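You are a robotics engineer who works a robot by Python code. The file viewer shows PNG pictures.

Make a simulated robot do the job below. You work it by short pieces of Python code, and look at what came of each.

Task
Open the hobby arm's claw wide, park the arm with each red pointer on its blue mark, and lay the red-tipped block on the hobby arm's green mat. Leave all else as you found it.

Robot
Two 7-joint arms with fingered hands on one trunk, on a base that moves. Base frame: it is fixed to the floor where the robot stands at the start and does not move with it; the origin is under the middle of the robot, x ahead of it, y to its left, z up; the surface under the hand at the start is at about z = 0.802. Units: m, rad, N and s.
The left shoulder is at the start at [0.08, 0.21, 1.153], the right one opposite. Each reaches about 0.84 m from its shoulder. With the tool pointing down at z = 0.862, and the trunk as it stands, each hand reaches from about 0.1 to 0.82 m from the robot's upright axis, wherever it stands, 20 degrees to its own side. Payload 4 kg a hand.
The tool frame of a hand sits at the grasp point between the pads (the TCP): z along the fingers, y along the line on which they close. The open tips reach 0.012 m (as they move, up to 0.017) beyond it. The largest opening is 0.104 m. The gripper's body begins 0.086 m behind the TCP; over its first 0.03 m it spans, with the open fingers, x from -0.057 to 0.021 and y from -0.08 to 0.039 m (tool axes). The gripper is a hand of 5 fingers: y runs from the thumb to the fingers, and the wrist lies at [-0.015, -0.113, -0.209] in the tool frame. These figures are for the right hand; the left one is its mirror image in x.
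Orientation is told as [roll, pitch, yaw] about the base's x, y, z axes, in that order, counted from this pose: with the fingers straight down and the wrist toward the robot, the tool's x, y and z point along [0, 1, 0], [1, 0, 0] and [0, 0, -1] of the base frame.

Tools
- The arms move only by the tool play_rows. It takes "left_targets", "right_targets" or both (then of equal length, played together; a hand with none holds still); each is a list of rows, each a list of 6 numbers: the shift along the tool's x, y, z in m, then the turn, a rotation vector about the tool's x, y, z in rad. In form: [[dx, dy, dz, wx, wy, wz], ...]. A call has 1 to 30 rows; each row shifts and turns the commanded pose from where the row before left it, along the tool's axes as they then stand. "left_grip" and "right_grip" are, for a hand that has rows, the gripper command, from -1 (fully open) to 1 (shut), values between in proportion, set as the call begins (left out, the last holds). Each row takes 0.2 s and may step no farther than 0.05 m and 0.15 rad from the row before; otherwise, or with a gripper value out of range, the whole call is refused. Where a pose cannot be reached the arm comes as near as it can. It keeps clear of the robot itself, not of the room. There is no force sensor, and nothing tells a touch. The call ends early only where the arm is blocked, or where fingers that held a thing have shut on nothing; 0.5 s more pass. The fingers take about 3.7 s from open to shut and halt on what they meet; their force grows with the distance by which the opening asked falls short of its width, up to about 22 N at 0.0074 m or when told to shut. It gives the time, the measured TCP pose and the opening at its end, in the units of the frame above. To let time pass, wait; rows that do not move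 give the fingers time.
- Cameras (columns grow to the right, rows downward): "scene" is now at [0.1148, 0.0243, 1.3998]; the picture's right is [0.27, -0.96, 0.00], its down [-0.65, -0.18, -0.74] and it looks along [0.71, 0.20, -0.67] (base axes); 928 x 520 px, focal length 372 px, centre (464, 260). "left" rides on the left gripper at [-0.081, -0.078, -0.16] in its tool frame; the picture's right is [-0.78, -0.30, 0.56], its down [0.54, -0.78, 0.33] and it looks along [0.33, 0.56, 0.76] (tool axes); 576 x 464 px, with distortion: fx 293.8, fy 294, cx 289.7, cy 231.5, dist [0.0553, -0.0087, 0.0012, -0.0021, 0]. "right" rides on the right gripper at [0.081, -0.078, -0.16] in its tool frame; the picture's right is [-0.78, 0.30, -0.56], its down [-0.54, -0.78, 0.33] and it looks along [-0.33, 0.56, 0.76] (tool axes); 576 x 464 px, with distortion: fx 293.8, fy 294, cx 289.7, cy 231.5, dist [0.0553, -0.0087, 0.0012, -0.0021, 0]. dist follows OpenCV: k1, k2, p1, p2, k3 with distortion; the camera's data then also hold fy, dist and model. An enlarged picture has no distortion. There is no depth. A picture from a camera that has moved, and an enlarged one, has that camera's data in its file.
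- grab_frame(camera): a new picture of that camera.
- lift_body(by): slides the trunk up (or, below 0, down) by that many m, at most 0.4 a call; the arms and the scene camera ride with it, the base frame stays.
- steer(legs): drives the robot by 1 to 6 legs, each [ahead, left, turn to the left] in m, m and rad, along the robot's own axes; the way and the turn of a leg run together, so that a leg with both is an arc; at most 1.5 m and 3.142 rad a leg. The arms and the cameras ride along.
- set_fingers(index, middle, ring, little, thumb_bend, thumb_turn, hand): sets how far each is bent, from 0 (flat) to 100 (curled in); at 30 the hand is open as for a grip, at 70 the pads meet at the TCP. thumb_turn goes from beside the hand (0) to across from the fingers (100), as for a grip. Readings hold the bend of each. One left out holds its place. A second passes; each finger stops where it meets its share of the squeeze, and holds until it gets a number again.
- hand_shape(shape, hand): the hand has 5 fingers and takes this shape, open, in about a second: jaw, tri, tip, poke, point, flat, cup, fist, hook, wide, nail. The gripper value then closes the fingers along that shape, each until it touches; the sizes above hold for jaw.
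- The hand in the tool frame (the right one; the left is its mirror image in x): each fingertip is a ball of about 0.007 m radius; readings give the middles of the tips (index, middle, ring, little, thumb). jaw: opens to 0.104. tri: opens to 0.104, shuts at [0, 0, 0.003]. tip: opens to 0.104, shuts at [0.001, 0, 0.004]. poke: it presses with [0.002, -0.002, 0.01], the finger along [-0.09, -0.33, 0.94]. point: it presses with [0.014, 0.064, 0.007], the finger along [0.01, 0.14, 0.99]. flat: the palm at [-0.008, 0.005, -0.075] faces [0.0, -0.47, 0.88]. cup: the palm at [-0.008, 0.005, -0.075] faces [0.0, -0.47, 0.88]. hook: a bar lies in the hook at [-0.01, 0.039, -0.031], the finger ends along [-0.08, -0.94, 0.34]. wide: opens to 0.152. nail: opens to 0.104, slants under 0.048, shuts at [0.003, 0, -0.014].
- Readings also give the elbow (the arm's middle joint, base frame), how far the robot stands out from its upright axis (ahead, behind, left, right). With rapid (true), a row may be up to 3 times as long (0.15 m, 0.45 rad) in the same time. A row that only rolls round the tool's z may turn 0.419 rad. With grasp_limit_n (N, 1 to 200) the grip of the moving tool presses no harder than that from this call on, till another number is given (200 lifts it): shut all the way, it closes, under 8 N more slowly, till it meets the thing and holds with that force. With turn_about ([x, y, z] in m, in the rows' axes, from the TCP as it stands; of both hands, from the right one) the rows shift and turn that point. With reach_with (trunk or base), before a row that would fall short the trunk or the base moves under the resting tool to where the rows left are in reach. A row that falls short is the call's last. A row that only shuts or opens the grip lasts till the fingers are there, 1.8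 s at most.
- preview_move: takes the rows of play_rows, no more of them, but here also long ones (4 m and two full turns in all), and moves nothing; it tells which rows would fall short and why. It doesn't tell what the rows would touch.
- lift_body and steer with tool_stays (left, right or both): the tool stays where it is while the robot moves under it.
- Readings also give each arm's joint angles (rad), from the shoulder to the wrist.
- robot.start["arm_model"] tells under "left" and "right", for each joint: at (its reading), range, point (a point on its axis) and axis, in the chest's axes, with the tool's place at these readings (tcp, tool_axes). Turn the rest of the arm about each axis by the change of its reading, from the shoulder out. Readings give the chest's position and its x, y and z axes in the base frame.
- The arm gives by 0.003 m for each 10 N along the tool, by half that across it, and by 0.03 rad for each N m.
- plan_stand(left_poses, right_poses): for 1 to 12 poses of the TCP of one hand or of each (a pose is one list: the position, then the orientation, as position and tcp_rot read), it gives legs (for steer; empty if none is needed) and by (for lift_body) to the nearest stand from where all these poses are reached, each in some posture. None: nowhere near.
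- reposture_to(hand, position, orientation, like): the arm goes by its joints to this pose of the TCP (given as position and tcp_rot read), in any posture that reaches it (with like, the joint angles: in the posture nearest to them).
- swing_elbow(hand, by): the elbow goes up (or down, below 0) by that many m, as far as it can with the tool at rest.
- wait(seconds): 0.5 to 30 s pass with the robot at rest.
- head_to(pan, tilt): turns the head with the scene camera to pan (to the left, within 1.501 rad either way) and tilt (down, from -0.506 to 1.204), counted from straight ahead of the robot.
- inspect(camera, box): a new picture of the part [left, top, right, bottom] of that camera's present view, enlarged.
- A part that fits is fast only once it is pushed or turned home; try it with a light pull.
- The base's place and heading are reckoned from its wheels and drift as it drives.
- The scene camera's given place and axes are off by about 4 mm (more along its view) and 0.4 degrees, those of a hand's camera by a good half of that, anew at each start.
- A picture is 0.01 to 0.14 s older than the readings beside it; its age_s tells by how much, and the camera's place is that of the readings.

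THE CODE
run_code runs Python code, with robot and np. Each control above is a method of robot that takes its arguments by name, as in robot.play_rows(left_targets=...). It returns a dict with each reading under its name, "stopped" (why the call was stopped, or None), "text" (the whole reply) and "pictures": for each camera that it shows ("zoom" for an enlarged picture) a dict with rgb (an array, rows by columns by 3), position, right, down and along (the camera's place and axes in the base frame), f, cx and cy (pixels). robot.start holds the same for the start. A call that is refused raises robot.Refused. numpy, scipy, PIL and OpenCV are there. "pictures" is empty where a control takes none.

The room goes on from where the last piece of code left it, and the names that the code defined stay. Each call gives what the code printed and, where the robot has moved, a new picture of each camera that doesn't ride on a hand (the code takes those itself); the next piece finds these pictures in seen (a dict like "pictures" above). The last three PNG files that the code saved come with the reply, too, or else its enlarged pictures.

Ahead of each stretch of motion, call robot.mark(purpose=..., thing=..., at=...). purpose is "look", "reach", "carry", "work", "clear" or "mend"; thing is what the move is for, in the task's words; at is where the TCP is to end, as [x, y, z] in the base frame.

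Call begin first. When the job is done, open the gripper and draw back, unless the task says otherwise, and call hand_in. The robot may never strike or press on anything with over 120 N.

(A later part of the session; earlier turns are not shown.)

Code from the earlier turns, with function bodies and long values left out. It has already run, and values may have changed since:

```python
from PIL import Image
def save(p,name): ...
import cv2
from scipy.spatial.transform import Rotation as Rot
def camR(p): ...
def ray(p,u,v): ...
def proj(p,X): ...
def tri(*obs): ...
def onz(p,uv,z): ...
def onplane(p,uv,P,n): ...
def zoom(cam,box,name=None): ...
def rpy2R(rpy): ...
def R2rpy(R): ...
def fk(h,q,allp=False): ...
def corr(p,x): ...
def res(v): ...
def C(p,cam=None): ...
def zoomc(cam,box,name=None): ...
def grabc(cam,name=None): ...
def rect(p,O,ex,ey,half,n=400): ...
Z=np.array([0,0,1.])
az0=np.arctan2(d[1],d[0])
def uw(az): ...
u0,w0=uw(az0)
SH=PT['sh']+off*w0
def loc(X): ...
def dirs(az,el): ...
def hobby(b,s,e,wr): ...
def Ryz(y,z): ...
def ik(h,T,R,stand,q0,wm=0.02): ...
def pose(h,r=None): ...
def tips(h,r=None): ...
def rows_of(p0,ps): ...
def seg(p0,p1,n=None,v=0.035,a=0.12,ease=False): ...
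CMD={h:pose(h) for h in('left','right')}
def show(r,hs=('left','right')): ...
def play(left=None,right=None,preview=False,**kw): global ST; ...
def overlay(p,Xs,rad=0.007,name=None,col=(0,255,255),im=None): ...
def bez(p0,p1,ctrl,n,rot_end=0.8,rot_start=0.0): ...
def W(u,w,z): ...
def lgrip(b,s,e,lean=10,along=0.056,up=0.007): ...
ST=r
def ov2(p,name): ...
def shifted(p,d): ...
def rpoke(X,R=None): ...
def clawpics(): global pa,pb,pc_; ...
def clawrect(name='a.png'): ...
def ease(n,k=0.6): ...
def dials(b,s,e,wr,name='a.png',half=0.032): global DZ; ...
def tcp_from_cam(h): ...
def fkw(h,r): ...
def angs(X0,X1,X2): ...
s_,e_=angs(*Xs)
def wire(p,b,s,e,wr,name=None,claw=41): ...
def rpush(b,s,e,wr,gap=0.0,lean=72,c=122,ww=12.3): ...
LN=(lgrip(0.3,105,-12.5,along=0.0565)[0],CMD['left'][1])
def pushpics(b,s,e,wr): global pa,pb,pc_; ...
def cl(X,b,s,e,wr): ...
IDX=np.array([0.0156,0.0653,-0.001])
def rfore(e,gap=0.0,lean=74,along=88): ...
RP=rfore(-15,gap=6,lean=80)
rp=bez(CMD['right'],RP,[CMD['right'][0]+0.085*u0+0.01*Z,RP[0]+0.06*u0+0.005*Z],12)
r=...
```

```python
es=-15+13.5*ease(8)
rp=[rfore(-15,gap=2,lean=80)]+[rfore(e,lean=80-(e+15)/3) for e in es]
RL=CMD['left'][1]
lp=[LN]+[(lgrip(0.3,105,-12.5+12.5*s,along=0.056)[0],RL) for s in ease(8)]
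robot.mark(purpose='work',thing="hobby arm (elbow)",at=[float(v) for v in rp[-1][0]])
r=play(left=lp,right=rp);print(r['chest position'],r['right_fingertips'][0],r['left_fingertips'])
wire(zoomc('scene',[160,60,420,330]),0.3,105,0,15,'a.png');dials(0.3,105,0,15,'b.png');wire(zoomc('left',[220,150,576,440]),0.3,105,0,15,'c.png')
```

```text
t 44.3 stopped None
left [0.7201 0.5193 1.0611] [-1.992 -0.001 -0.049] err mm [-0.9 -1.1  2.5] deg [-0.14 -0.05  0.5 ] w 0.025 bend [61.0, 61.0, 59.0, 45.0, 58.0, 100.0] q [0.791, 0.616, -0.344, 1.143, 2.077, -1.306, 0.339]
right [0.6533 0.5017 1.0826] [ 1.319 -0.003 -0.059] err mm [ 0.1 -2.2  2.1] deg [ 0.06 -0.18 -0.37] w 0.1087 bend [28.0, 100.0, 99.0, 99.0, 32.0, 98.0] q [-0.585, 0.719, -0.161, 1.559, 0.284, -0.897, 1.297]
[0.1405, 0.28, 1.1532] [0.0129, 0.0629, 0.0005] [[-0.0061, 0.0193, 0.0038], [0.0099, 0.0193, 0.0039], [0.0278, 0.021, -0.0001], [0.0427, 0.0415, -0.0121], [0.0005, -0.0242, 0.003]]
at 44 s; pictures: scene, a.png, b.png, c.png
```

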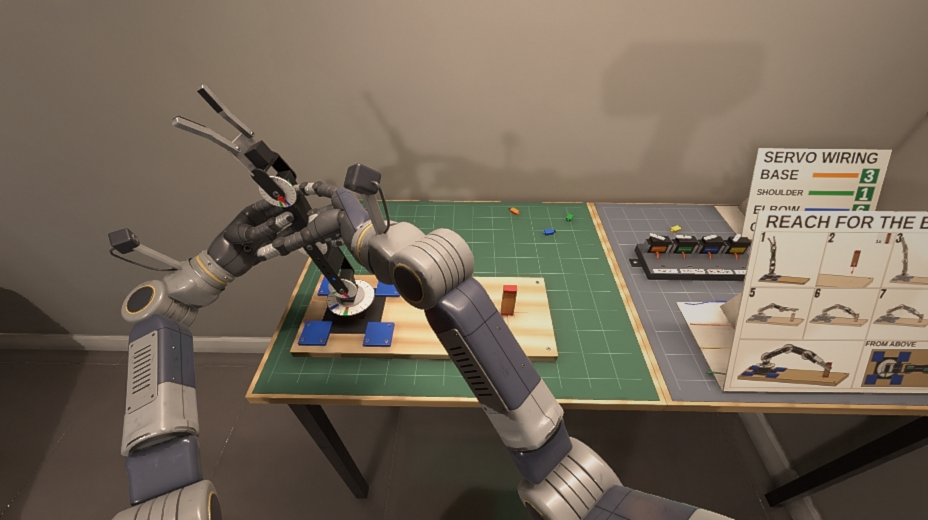

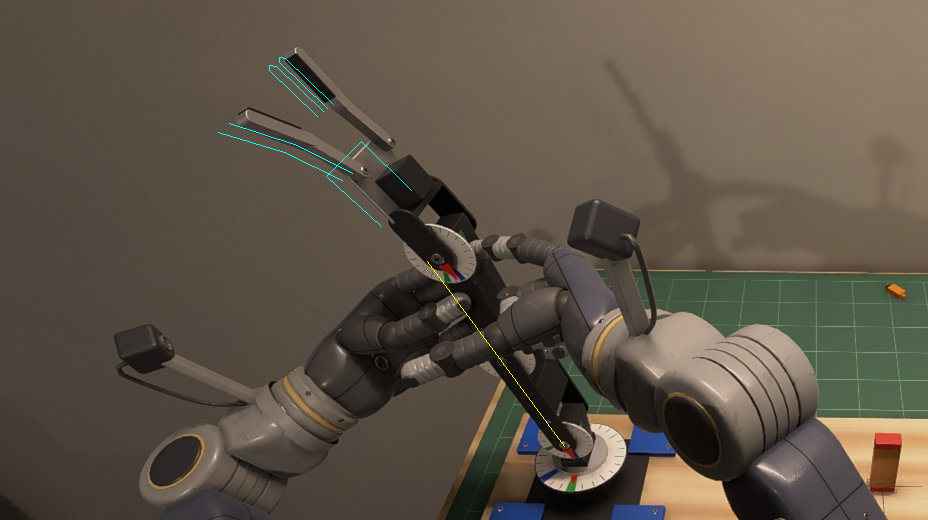

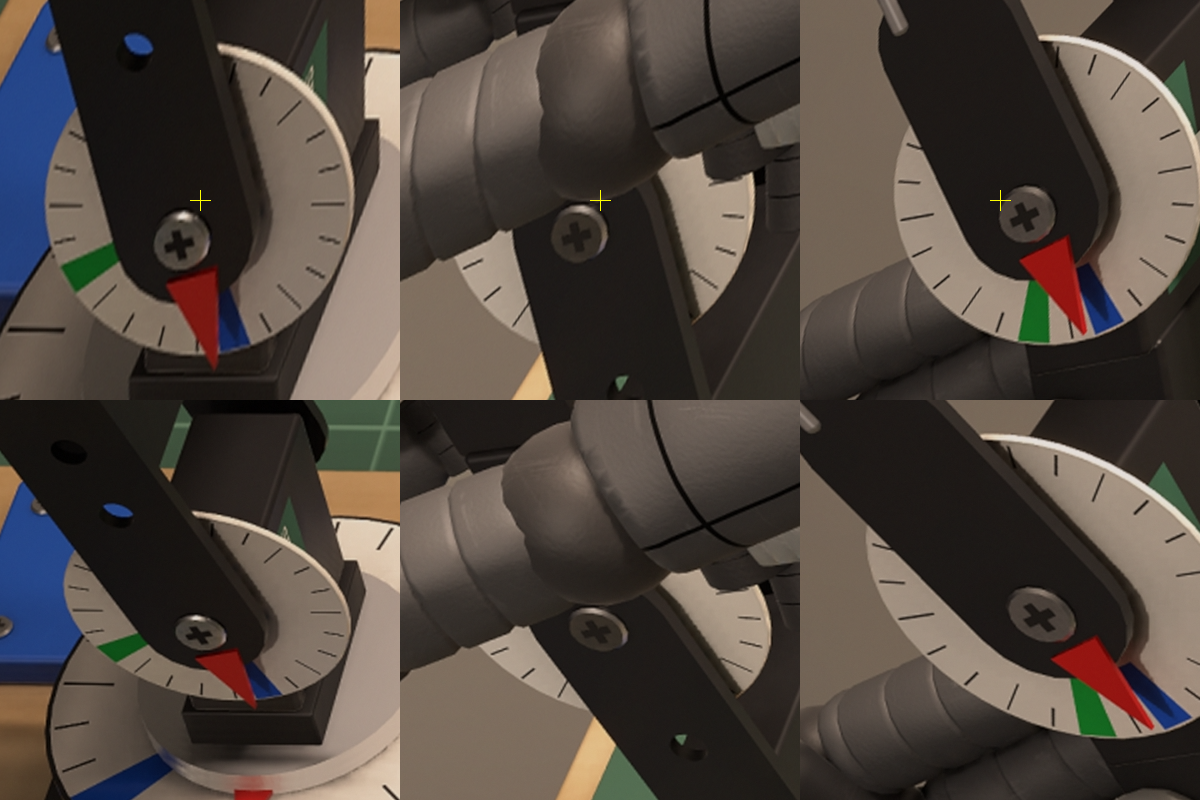

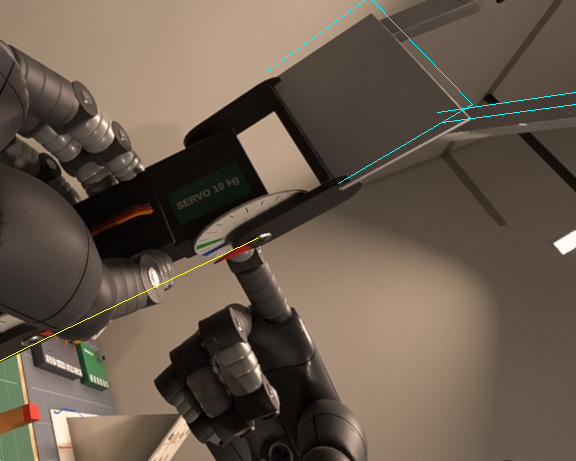

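```python
rp=[rfore(e,lean=75.5) for e in (-0.3,1.2,2.3)]
lp=[(lgrip(0.3,105,e,along=0.056)[0],RL) for e in (0.8,1.8,2.5)]
r=play(left=lp,right=rp);print(r['chest position'],r['right_fingertips'][0],r['left_fingertips'])
wire(zoomc('scene',[160,60,420,330]),0.3,105,0,15,'a.png');dials(0.3,105,0,15,'b.png')
```

```text
t 45.2 stopped None
left [0.7207 0.521  1.0588] [-1.994 -0.003 -0.049] err mm [-0.4 -1.6  1.1] deg [-0.26 -0.16  0.5 ] w 0.0251 bend [61.0, 61.0, 59.0, 45.0, 58.0, 100.0] q [0.792, 0.621, -0.34, 1.129, 2.08, -1.314, 0.332]
right [0.6518 0.5078 1.0826] [ 1.32  -0.004 -0.056] err mm [-1.8 -2.   2.6] deg [ 0.12 -0.24 -0.2 ] w 0.1088 bend [28.0, 100.0, 99.0, 99.0, 32.0, 98.0] q [-0.595, 0.728, -0.162, 1.541, 0.276, -0.888, 1.306]
[0.1401, 0.2805, 1.1532] [0.0134, 0.064, -0.0004] [[-0.0061, 0.0193, 0.0038], [0.0099, 0.0193, 0.0039], [0.0278, 0.021, -0.0001], [0.0427, 0.0415, -0.0121], [0.0005, -0.0242, 0.003]]
at 45 s; pictures: scene, a.png, b.png
```

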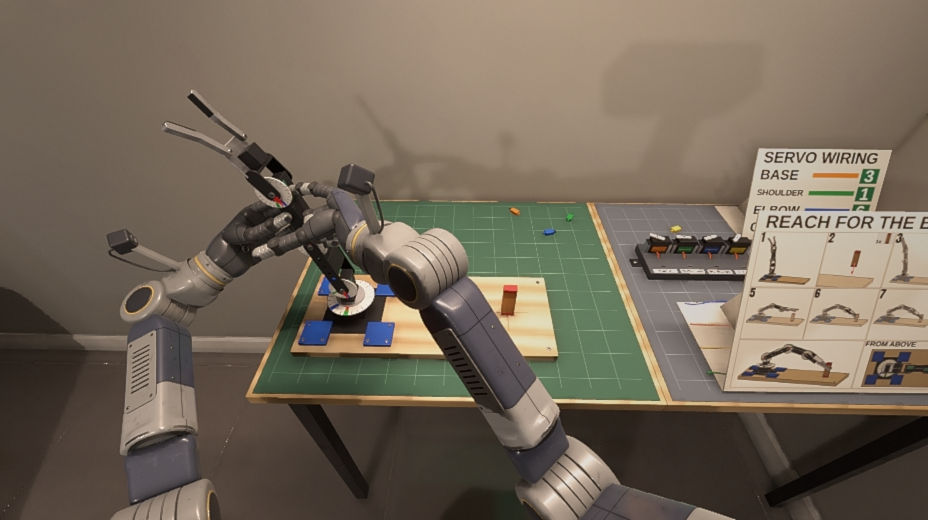

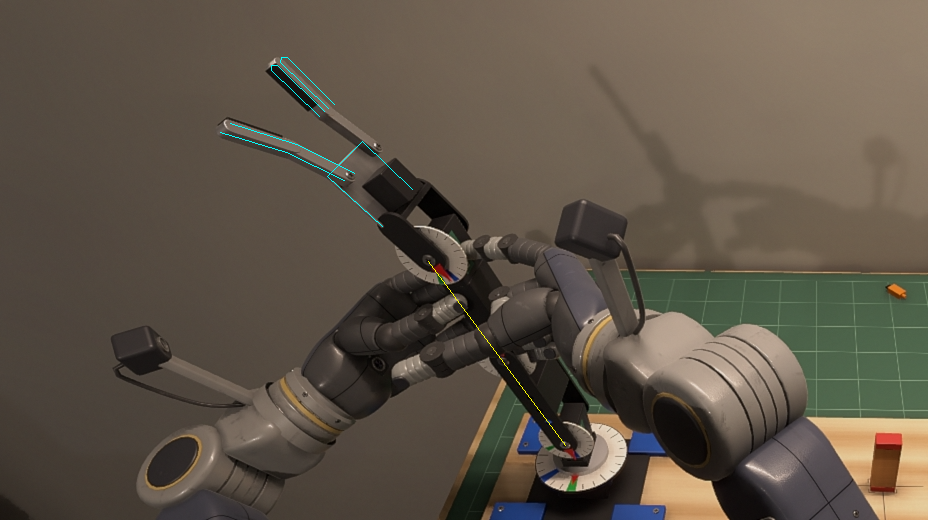

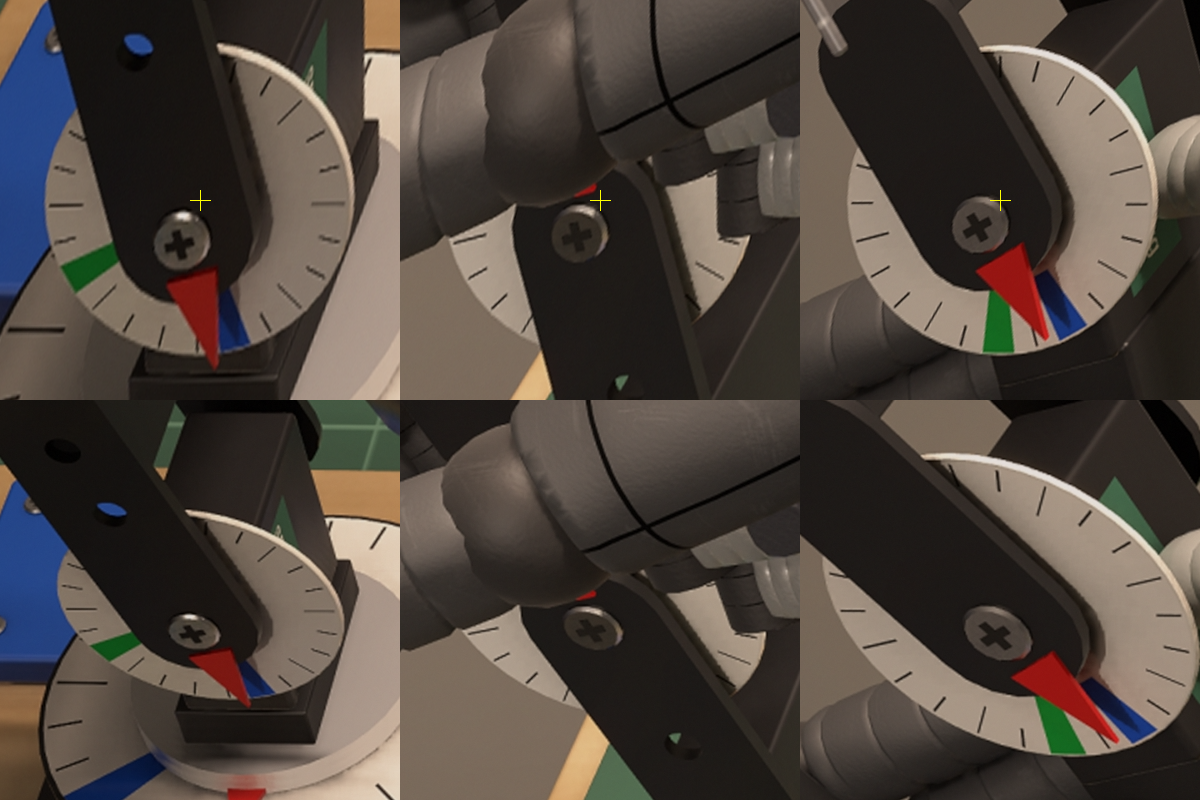

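```python
H=hobby(0.3,105,0,15)
print(np.array([[(t-H['E'])@H['c2'],(t-H['E'])@H['w'],(t-H['E'])@H['n2']] for t in tips('left')])*1000)
overlay(zoomc('right',[230,180,370,300]),tips('left'),name='a.png');overlay(zoomc('left',[220,190,420,370]),tips('left'),name='b.png');overlay(zoomc('scene',[235,170,335,250]),tips('left'),name='c.png')
LH=(lgrip(0.3,105,0,along=0.056)[0],RL)
def turnb(p,deg):
    D=Rot.from_euler('z',deg,degrees=True).as_matrix();return (SH+D@(p[0]-SH),D@p[1])
for stand in [(0.22,0.48,-0.062,1.152),(0.22,0.44,-0.2,1.152),(0.24,0.46,-0.2,1.152),(0.22,0.48,-0.2,1.152),(0.25,0.48,-0.062,1.152)]:
    print(stand);q=np.array(ST['left_joint angles'])
    for dg in (0,-25,-45,-55):
        q,er,mg,pts=ik('left',*turnb(LH,dg),stand,q);print('  ',dg,q.round(2),round(er,3),round(mg,2),pts[3].round(2),pts[5].round(2))
print(robot.plan_stand(left_poses=[[float(v) for v in np.r_[turnb(LH,d)[0],R2rpy(turnb(LH,d)[1])]] for d in(0,-25,-52)])['text'])
```

```text
[[ 63.0129  18.9517   4.8382]
 [ 47.237   19.0192   2.1684]
 [ 28.9335  20.7863   3.2446]
 [ 12.3772  41.3244  12.749 ]
 [ 56.2039 -24.5217   4.451 ]]
(0.22, 0.48, -0.062, 1.152)
   0 [ 0.56  0.18 -0.47  1.7   1.85 -0.91  0.38] 0.0 0.86 [0.34 0.71 0.85] [0.62 0.71 0.96]
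   -25 [ 0.4   0.54 -0.36  1.25  2.05 -1.32  0.38] 0.0 0.68 [0.44 0.74 0.89] [0.73 0.73 0.96]
   -45 [ 0.24  0.84 -0.31  0.75  2.14 -1.68  0.3 ] 0.0 0.33 [0.52 0.73 0.94] [0.82 0.71 0.96]
   -55 [ 0.13  1.04 -0.27  0.4   2.11 -1.89  0.21] 0.001 0.11 [0.56 0.71 0.98] [0.86 0.69 0.96]
(0.22, 0.44, -0.2, 1.152)
   0 [ 0.77  0.11 -0.31  1.76  1.84 -1.13  0.44] 0.0 0.8 [0.35 0.64 0.85] [0.62 0.71 0.96]
   -25 [ 0.68  0.48 -0.33  1.32  2.04 -1.46  0.45] 0.0 0.55 [0.44 0.69 0.88] [0.73 0.73 0.96]
   -45 [ 0.55  0.77 -0.39  0.89  2.19 -1.74  0.38] 0.0 0.26 [0.52 0.7  0.92] [0.82 0.71 0.96]
   -55 [ 0.45  0.93 -0.42  0.63  2.24 -1.91  0.32] 0.0 0.1 [0.56 0.69 0.96] [0.86 0.69 0.96]
(0.24, 0.46, -0.2, 1.152)
   0 [ 0.75  0.03 -0.32  1.84  1.81 -1.1   0.44] 0.0 0.72 [0.34 0.65 0.85] [0.62 0.71 0.96]
   -25 [ 0.67  0.4  -0.35  1.43  2.01 -1.42  0.47] 0.0 0.59 [0.44 0.7  0.87] [0.73 0.73 0.96]
   -45 [ 0.55  0.69 -0.41  1.03  2.17 -1.68  0.41] 0.0 0.33 [0.52 0.72 0.91] [0.82 0.71 0.96]
   -55 [ 0.47  0.83 -0.45  0.79  2.25 -1.83  0.36] 0.0 0.18 [0.56 0.71 0.94] [0.86 0.69 0.96]
(0.22, 0.48, -0.2, 1.152)
   0 [ 0.7   0.08 -0.37  1.79  1.81 -1.    0.41] 0.0 0.77 [0.34 0.68 0.85] [0.62 0.71 0.96]
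   -25 [ 0.6   0.45 -0.35  1.36  2.02 -1.36  0.43] 0.0 0.64 [0.44 0.72 0.87] [0.73 0.73 0.96]
   -45 [ 0.46  0.75 -0.36  0.93  2.15 -1.67  0.37] 0.0 0.34 [0.52 0.72 0.92] [0.82 0.71 0.96]
   -55 [ 0.37  0.91 -0.38  0.65  2.2  -1.84  0.31] 0.0 0.17 [0.56 0.71 0.95] [0.86 0.69 0.96]
(0.25, 0.48, -0.062, 1.152)
   0 [ 0.62  0.07 -0.48  1.81  1.8  -0.95  0.4 ] 0.0 0.76 [0.34 0.69 0.85] [0.62 0.71 0.96]
   -25 [ 0.47  0.45 -0.41  1.38  2.04 -1.31  0.41] 0.0 0.69 [0.44 0.74 0.87] [0.73 0.73 0.96]
   -45 [ 0.31  0.73 -0.38  0.95  2.16 -1.63  0.36] 0.0 0.38 [0.52 0.74 0.92] [0.82 0.71 0.96]
   -55 [ 0.21  0.89 -0.38  0.68  2.19 -1.81  0.31] 0.0 0.2 [0.56 0.72 0.95] [0.86 0.69 0.96]
legs: [[0.225, 0.075, 0.0]]
by: 0.0
at 45 s; pictures: scene, a.png, b.png, c.png
```

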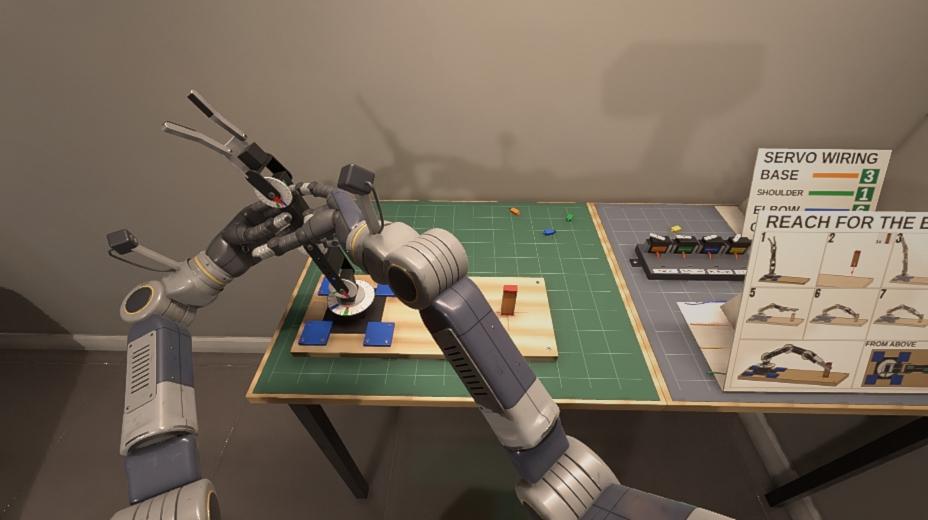

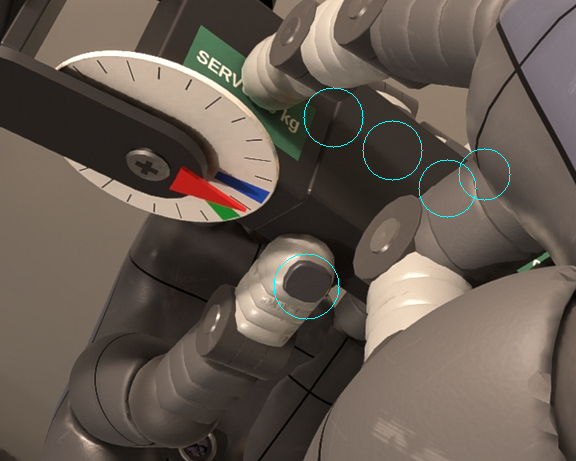

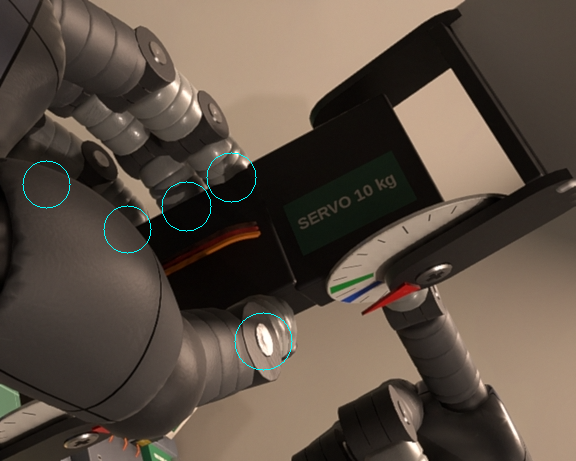

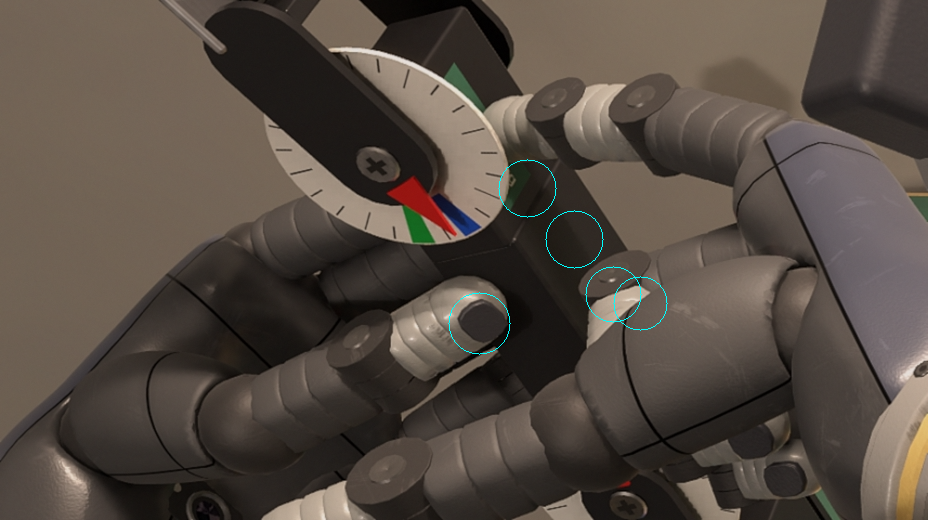

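```python
def rupper(b,back=0.0,along=0.074):
    H=hobby(b,105,0,15)
    return SH+along*H['c1']+(-0.002-back)*H['n1'],Ryz(H['w'],H['n1'])
RP=rupper(0.3,0.06)
rp=bez(CMD['right'],RP,[CMD['right'][0]+0.075*u0+0.02*Z],10)
LW=(np.array([0.63,0.615,0.94]),rpy2R([-1.62,0,-0.06]))
lp=seg(CMD['left'],LH,2)+[LH]*4+bez(LH,LW,[LH[0]-0.10*LH[1][:,2]],11,rot_start=0.25,rot_end=1.0)
r=robot.preview_move(right_targets=rows_of(CMD['right'],rp+[rupper(b) for b in(0.3,-15,-30,-45,-60)]));print(r['text']);ok='every row is in reach' in r['text']
r=robot.preview_move(left_targets=rows_of(CMD['left'],lp));print(r['text']);ok&='every row is in reach' in r['text']
print(np.array([loc(T) for T,R in lp])*1000)
```

```text
every row is in reach
right fingertips at the last pose, as now bent (base frame): [[0.765, 0.423, 0.991], [0.677, 0.459, 0.984], [0.669, 0.458, 0.971], [0.663, 0.456, 0.96], [0.709, 0.534, 0.982]]
every row is in reach
left fingertips at the last pose, as now bent (base frame): [[0.646, 0.609, 0.946], [0.646, 0.608, 0.93], [0.648, 0.611, 0.912], [0.669, 0.621, 0.897], [0.603, 0.612, 0.94]]
[[ -49.6384   -0.2599  153.5037]
 [ -48.5083   -0.254   153.9921]
 [ -48.5083   -0.254   153.9921]
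 [ -48.5083   -0.254   153.9921]
 [ -48.5083   -0.254   153.9921]
 [ -48.5083   -0.254   153.9921]
 [ -57.4687   -0.498   149.8027]
 [ -69.8892   -1.7593  143.2392]
 [ -83.9856   -4.8578  134.424 ]
 [ -98.1077  -10.4753  123.5331]
 [-110.9031  -18.9868  110.8614]
 [-121.4271  -30.3475   96.8662]
 [-129.1969  -44.0364   82.1895]
 [-134.1922  -59.0562   67.6573]
 [-136.8     -73.9902   54.2585]
 [-137.7053  -87.1143   43.1008]
 [-137.7272  -96.5666   35.3452]]
at 45 s; pictures: scene
```

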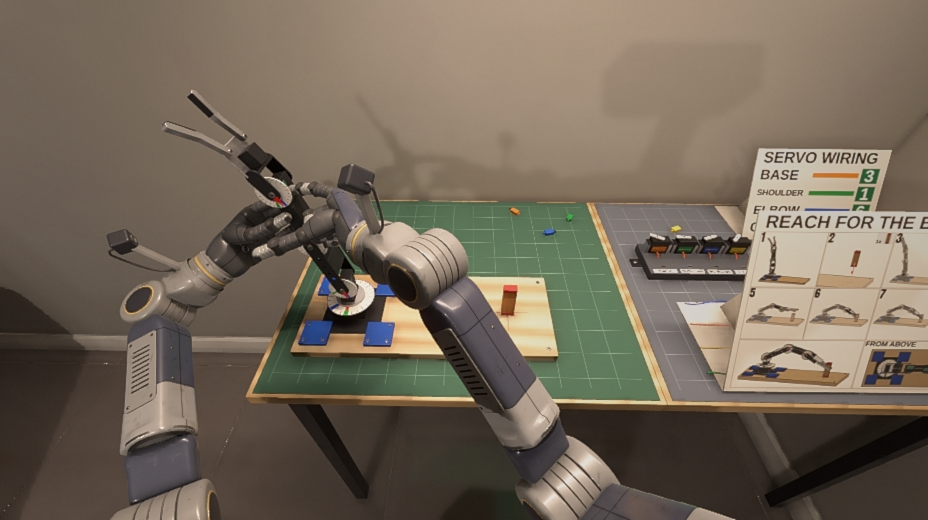

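```python
robot.mark(purpose='reach',thing="hobby arm (base)",at=[float(v) for v in rupper(0.3)[0]])
r=play(left=lp,right=rp,left_grip=-1.0)
r=robot.hand_shape(shape='jaw',hand='right');ST=r;show(r)
wire(zoomc('scene',[140,60,440,360]),0.3,105,0,15,'a.png');dials(0.3,105,0,15,'b.png')
Image.fromarray(np.hstack([wire(grabc('left'),0.3,105,0,15),wire(grabc('right'),0.3,105,0,15)])).save('c.png')
```

```text
t 49.7 stopped None
left [0.6278 0.6132 0.9413] [-1.625  0.    -0.058] err mm [-2.2 -1.8  1.3] deg [-0.29  0.02  0.11] w 0.104 bend [30.0, 30.0, 30.0, 31.0, 30.0, 97.0] q [1.131, 0.621, -0.401, 0.984, 1.843, -1.717, 0.035]
right [0.7163 0.4306 0.9939] [ 1.308 -0.002 -0.053] err mm [-0.  -0.6  1.7] deg [-0.06 -0.11 -0.02] w 0.1082 bend [29.0, 100.0, 99.0, 99.0, 32.0, 98.0] q [-0.375, 0.611, -0.134, 1.386, 0.684, -0.737, 0.853]
t 50.6 stopped None
left [0.6279 0.6132 0.9414] [-1.625  0.    -0.058] err mm [-2.1 -1.8  1.4] deg [-0.29  0.02  0.11] w 0.104 bend [30.0, 30.0, 30.0, 31.0, 30.0, 97.0] q [1.131, 0.621, -0.401, 0.986, 1.843, -1.717, 0.035]
right [0.7163 0.4307 0.994 ] [ 1.308 -0.002 -0.053] err mm [-0.  -0.5  1.8] deg [-0.06 -0.11 -0.02] w 0.0999 bend [31.0, 33.0, 36.0, 39.0, 30.0, 97.0] q [-0.375, 0.611, -0.134, 1.386, 0.684, -0.735, 0.853]
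at 51 s; pictures: scene, a.png, b.png, c.png
```

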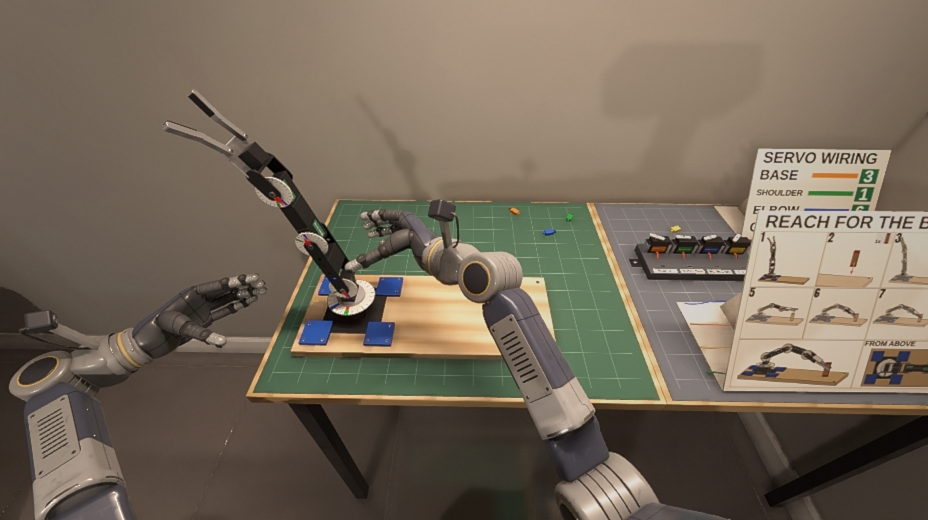

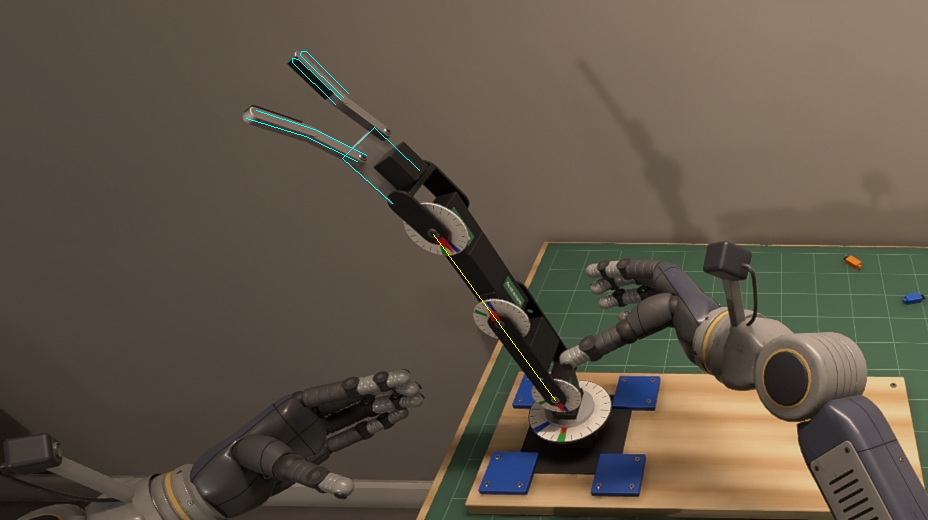

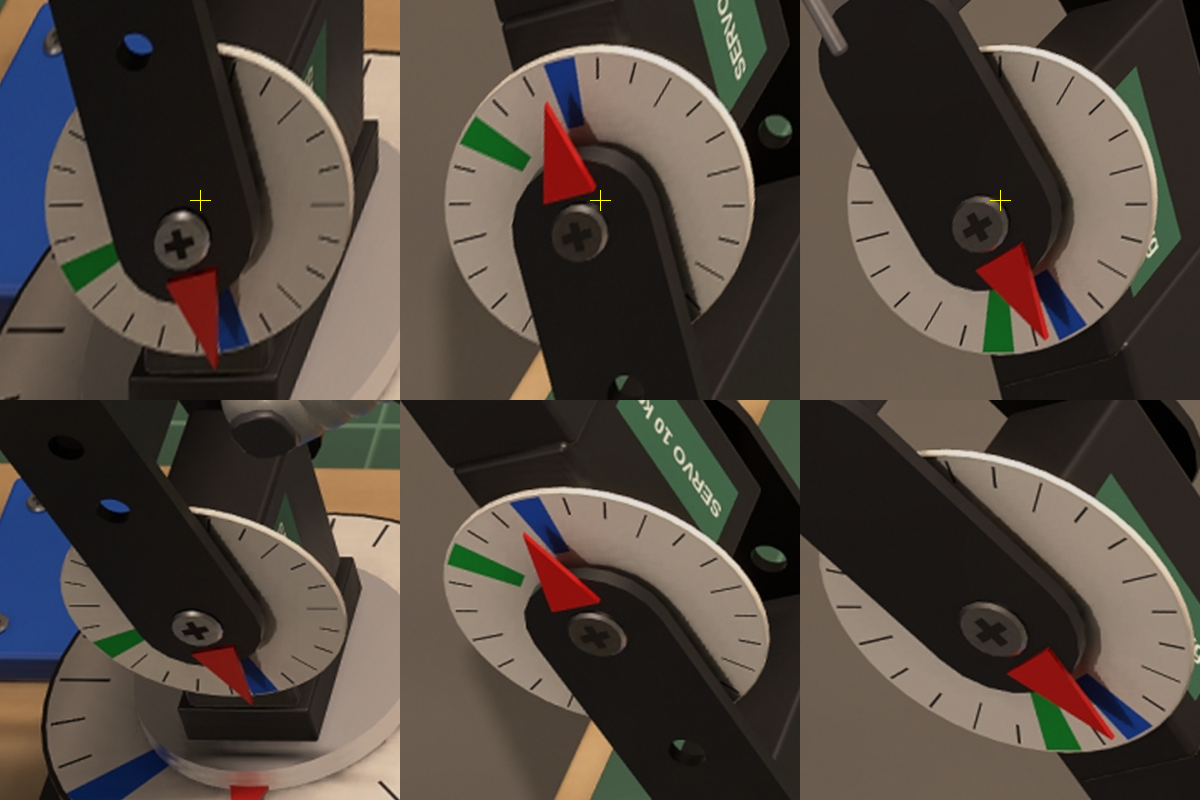

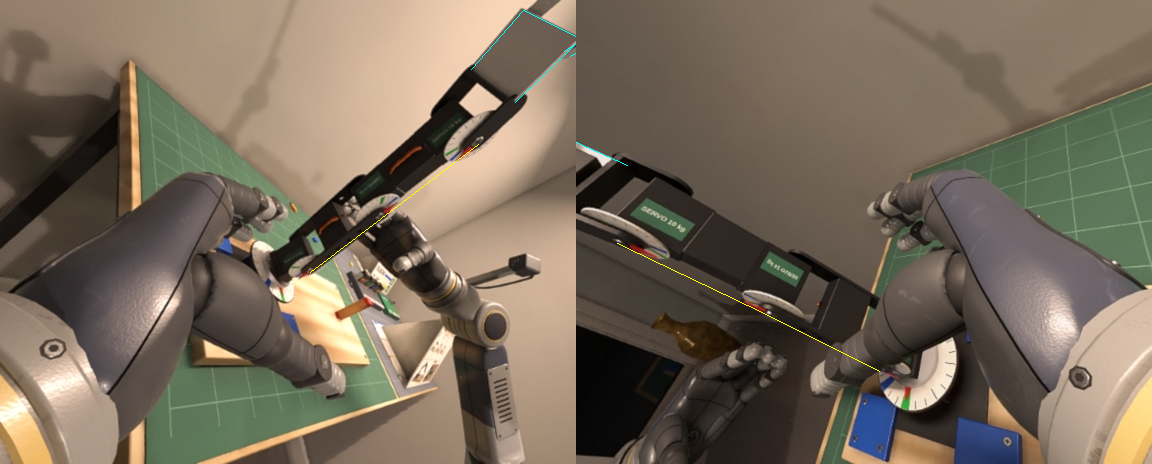

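```python
def rupper(b,back=0.0,along=0.068):
    H=hobby(b,105,0,15)
    return SH+along*H['c1']+(0.001-back)*H['n1']+0.001*H['w'],Ryz(H['w'],H['n1'])
RG=rupper(0.3)
robot.mark(purpose='reach',thing="hobby arm (base)",at=[float(v) for v in RG[0]])
r=play(right=seg(CMD['right'],RG,6,ease=True),right_grip=-0.4)
r=play(right=[RG],right_grip=1.0)
def tipsU(b):
    H=hobby(b,105,0,15);print(np.array([[(t-SH)@H['c1'],(t-SH)@H['w'],(t-SH)@H['n1']] for t in tips('right')]).round(4)*1000)
tipsU(0.3)
def basedial(name='b.png'):
    O=np.array([SH[0],SH[1],0.860]);ims=[]
    for cam,hb in(('scene',42),('left',45),('right',85)):
        c=proj(grabc(cam),O)[0];W_,H_=(928,520) if cam=='scene' else (576,464)
        box=[max(0,c[0]-hb),max(0,c[1]-hb),min(W_,c[0]+hb),min(H_,c[1]+hb)]
        if box[2]-box[0]<20 or box[3]-box[1]<20: continue
        im=rect(zoomc(cam,box),O,u0,w0,0.052);cv2.drawMarker(im,(200,200),(255,255,0));ims.append(im)
    Image.fromarray(np.hstack(ims)).save(name)
overlay(zoomc('scene',[270,200,420,330]),tips('right'),name='a.png');basedial();overlay(zoomc('left',[250,160,430,320]),tips('right'),name='c.png')
```

```text
t 52.3 stopped None
right [0.7179 0.4878 0.9722] [ 1.308 -0.002 -0.053] err mm [-2.5 -2.6  2.1] deg [-0.06 -0.11 -0.02] w 0.0716 bend [42.0, 42.0, 42.0, 43.0, 43.0, 99.0] q [-0.494, 0.665, -0.147, 1.218, 0.611, -0.579, 0.908]
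t 54.2 stopped None
right [0.7181 0.488  0.9722] [ 1.311 -0.006 -0.053] err mm [-2.3 -2.4  2.1] deg [ 0.1  -0.35 -0.02] w 0.0414 bend [55.0, 54.0, 55.0, 57.0, 55.0, 100.0] q [-0.494, 0.665, -0.148, 1.216, 0.613, -0.576, 0.902]
[[ 75.7  25.7   2.1]
 [ 58.9  26.6   2.2]
 [ 42.7  26.8  -2.1]
 [ 26.3  26.3 -14.4]
 [ 69.1 -34.1   0.7]]
at 54 s; pictures: scene, a.png, b.png, c.png
```

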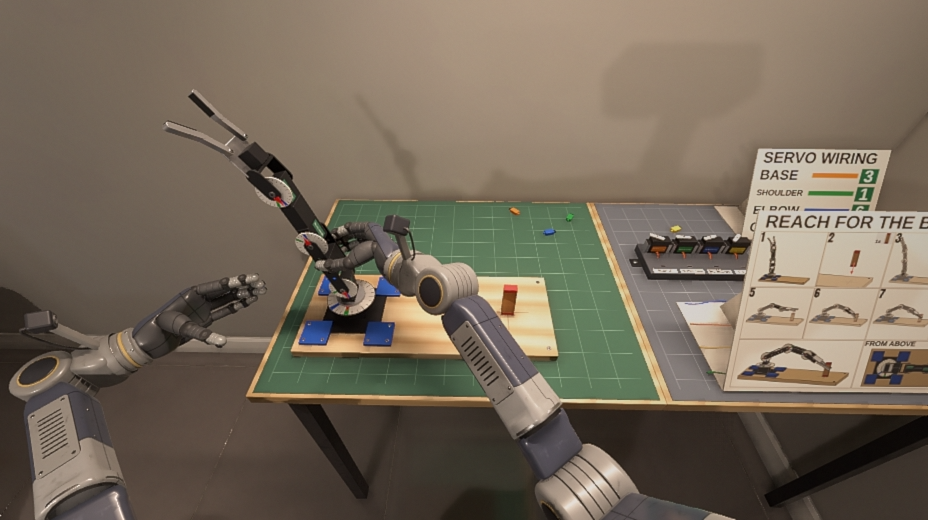

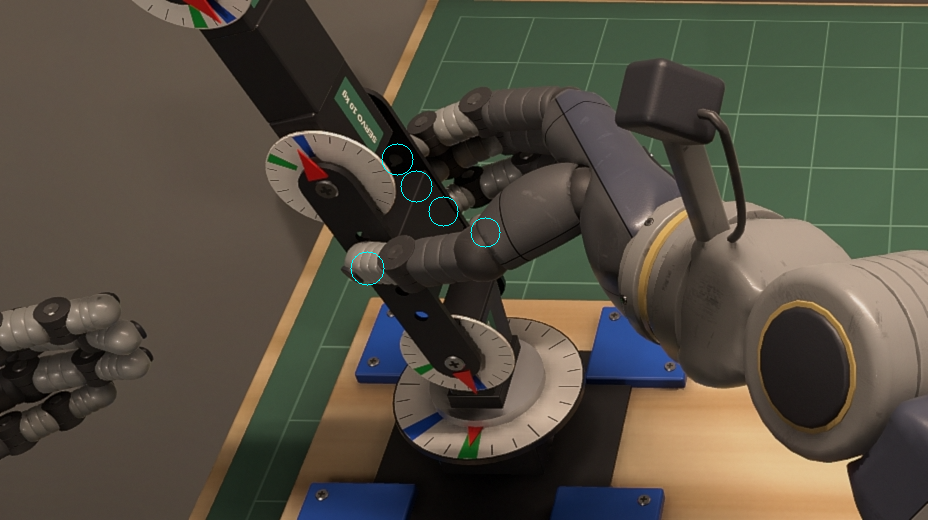

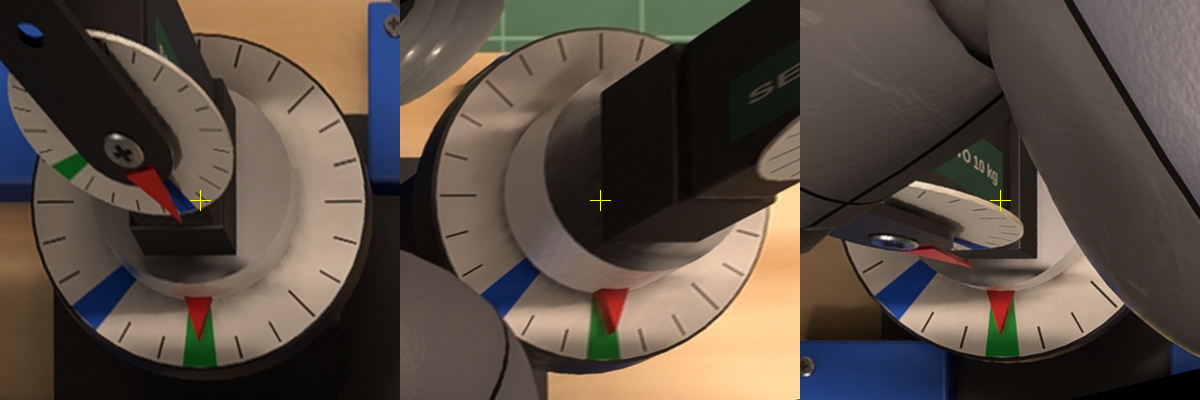

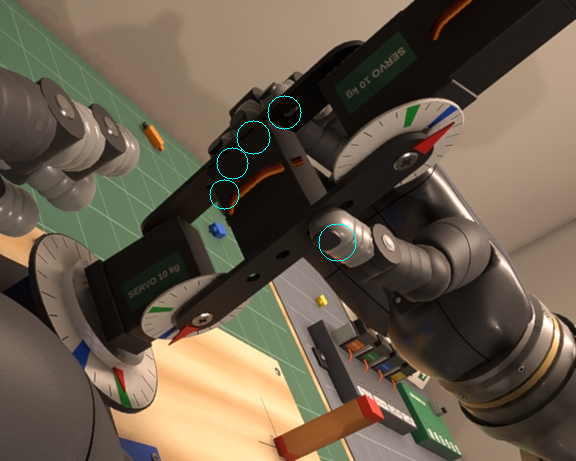

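```python
robot.mark(purpose='work',thing="hobby arm (base)",at=[float(v) for v in rupper(-45)[0]])
r=play(right=[rupper(0.3-24*s) for s in ease(9)]);print(r['chest position'])
tipsU(-15)
overlay(zoomc('scene',[270,200,420,330]),tips('right'),name='a.png');basedial();overlay(zoomc('left',[250,160,430,320]),tips('right'),name='c.png')
```

```text
t 56.5 stopped None
right [0.7248 0.4859 0.9726] [ 1.308  0.    -0.47 ] err mm [-3.  -2.1  2.5] deg [-0.05  0.03  0.08] w 0.0409 bend [55.0, 55.0, 55.0, 57.0, 55.0, 100.0] q [-0.934, 0.632, 0.243, 1.283, -0.501, -0.564, 1.749]
[0.1387, 0.2808, 1.1518]
[[ 74.9  29.1  -4. ]
 [ 57.5  29.4  -2.6]
 [ 40.1  26.9  -6.2]
 [ 25.4  25.2 -19. ]
 [ 70.7 -30.5   4.5]]
at 56 s; pictures: scene, a.png, b.png, c.png
```

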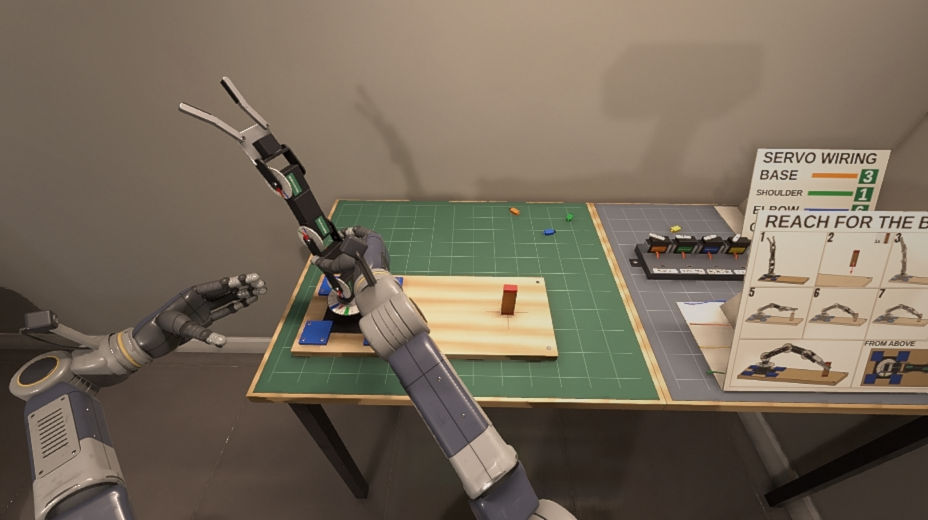

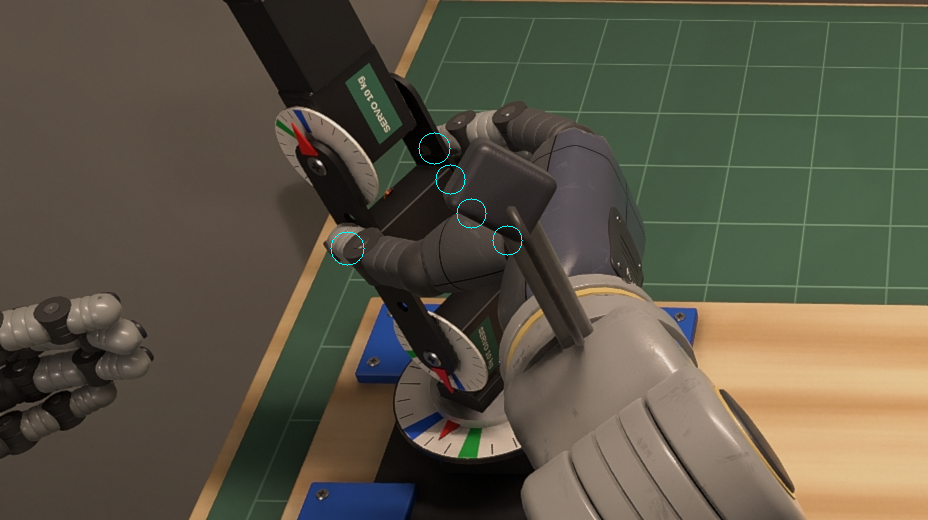

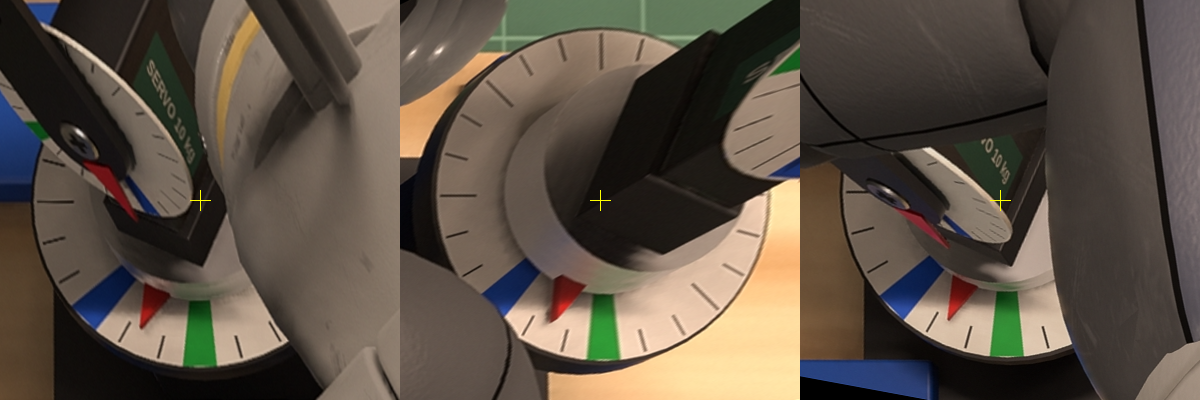

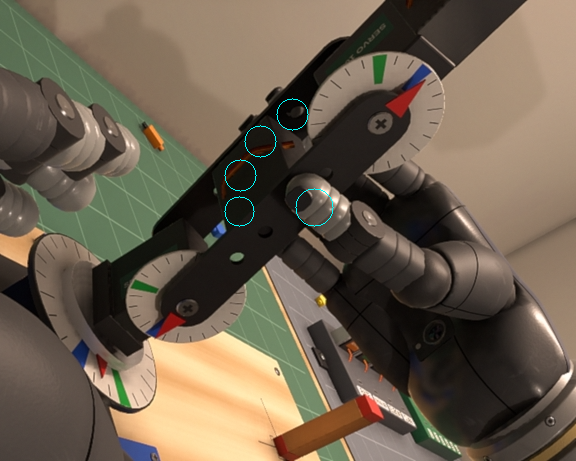

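```python
r=play(right=[rupper(-23.7-21*s) for s in ease(8)]);print(r['chest position'],r['right_elbow'])
tipsU(-45)
wire(zoomc('scene',[140,60,440,360]),-45,105,0,15,'a.png');basedial();zoomc('left',[240,70,540,320],'c.png')
```

```text
t 58.3 stopped None
right [0.7299 0.4809 0.973 ] [ 1.311 -0.005 -0.84 ] err mm [-3.  -2.7  2.9] deg [-0.14 -0.28 -0.12] w 0.0389 bend [55.0, 54.0, 55.0, 57.0, 55.0, 100.0] q [-1.122, 0.742, 0.323, 1.115, -1.246, -0.826, 2.412]
[0.1386, 0.2812, 1.1518] [0.29, 0.2341, 0.9189]
[[ 76.3  28.2   0.6]
 [ 59.4  27.8   1.4]
 [ 43.1  27.9  -2.9]
 [ 26.5  26.6 -15.4]
 [ 69.5 -32.   -1.1]]
at 58 s; pictures: scene, a.png, b.png, c.png
```

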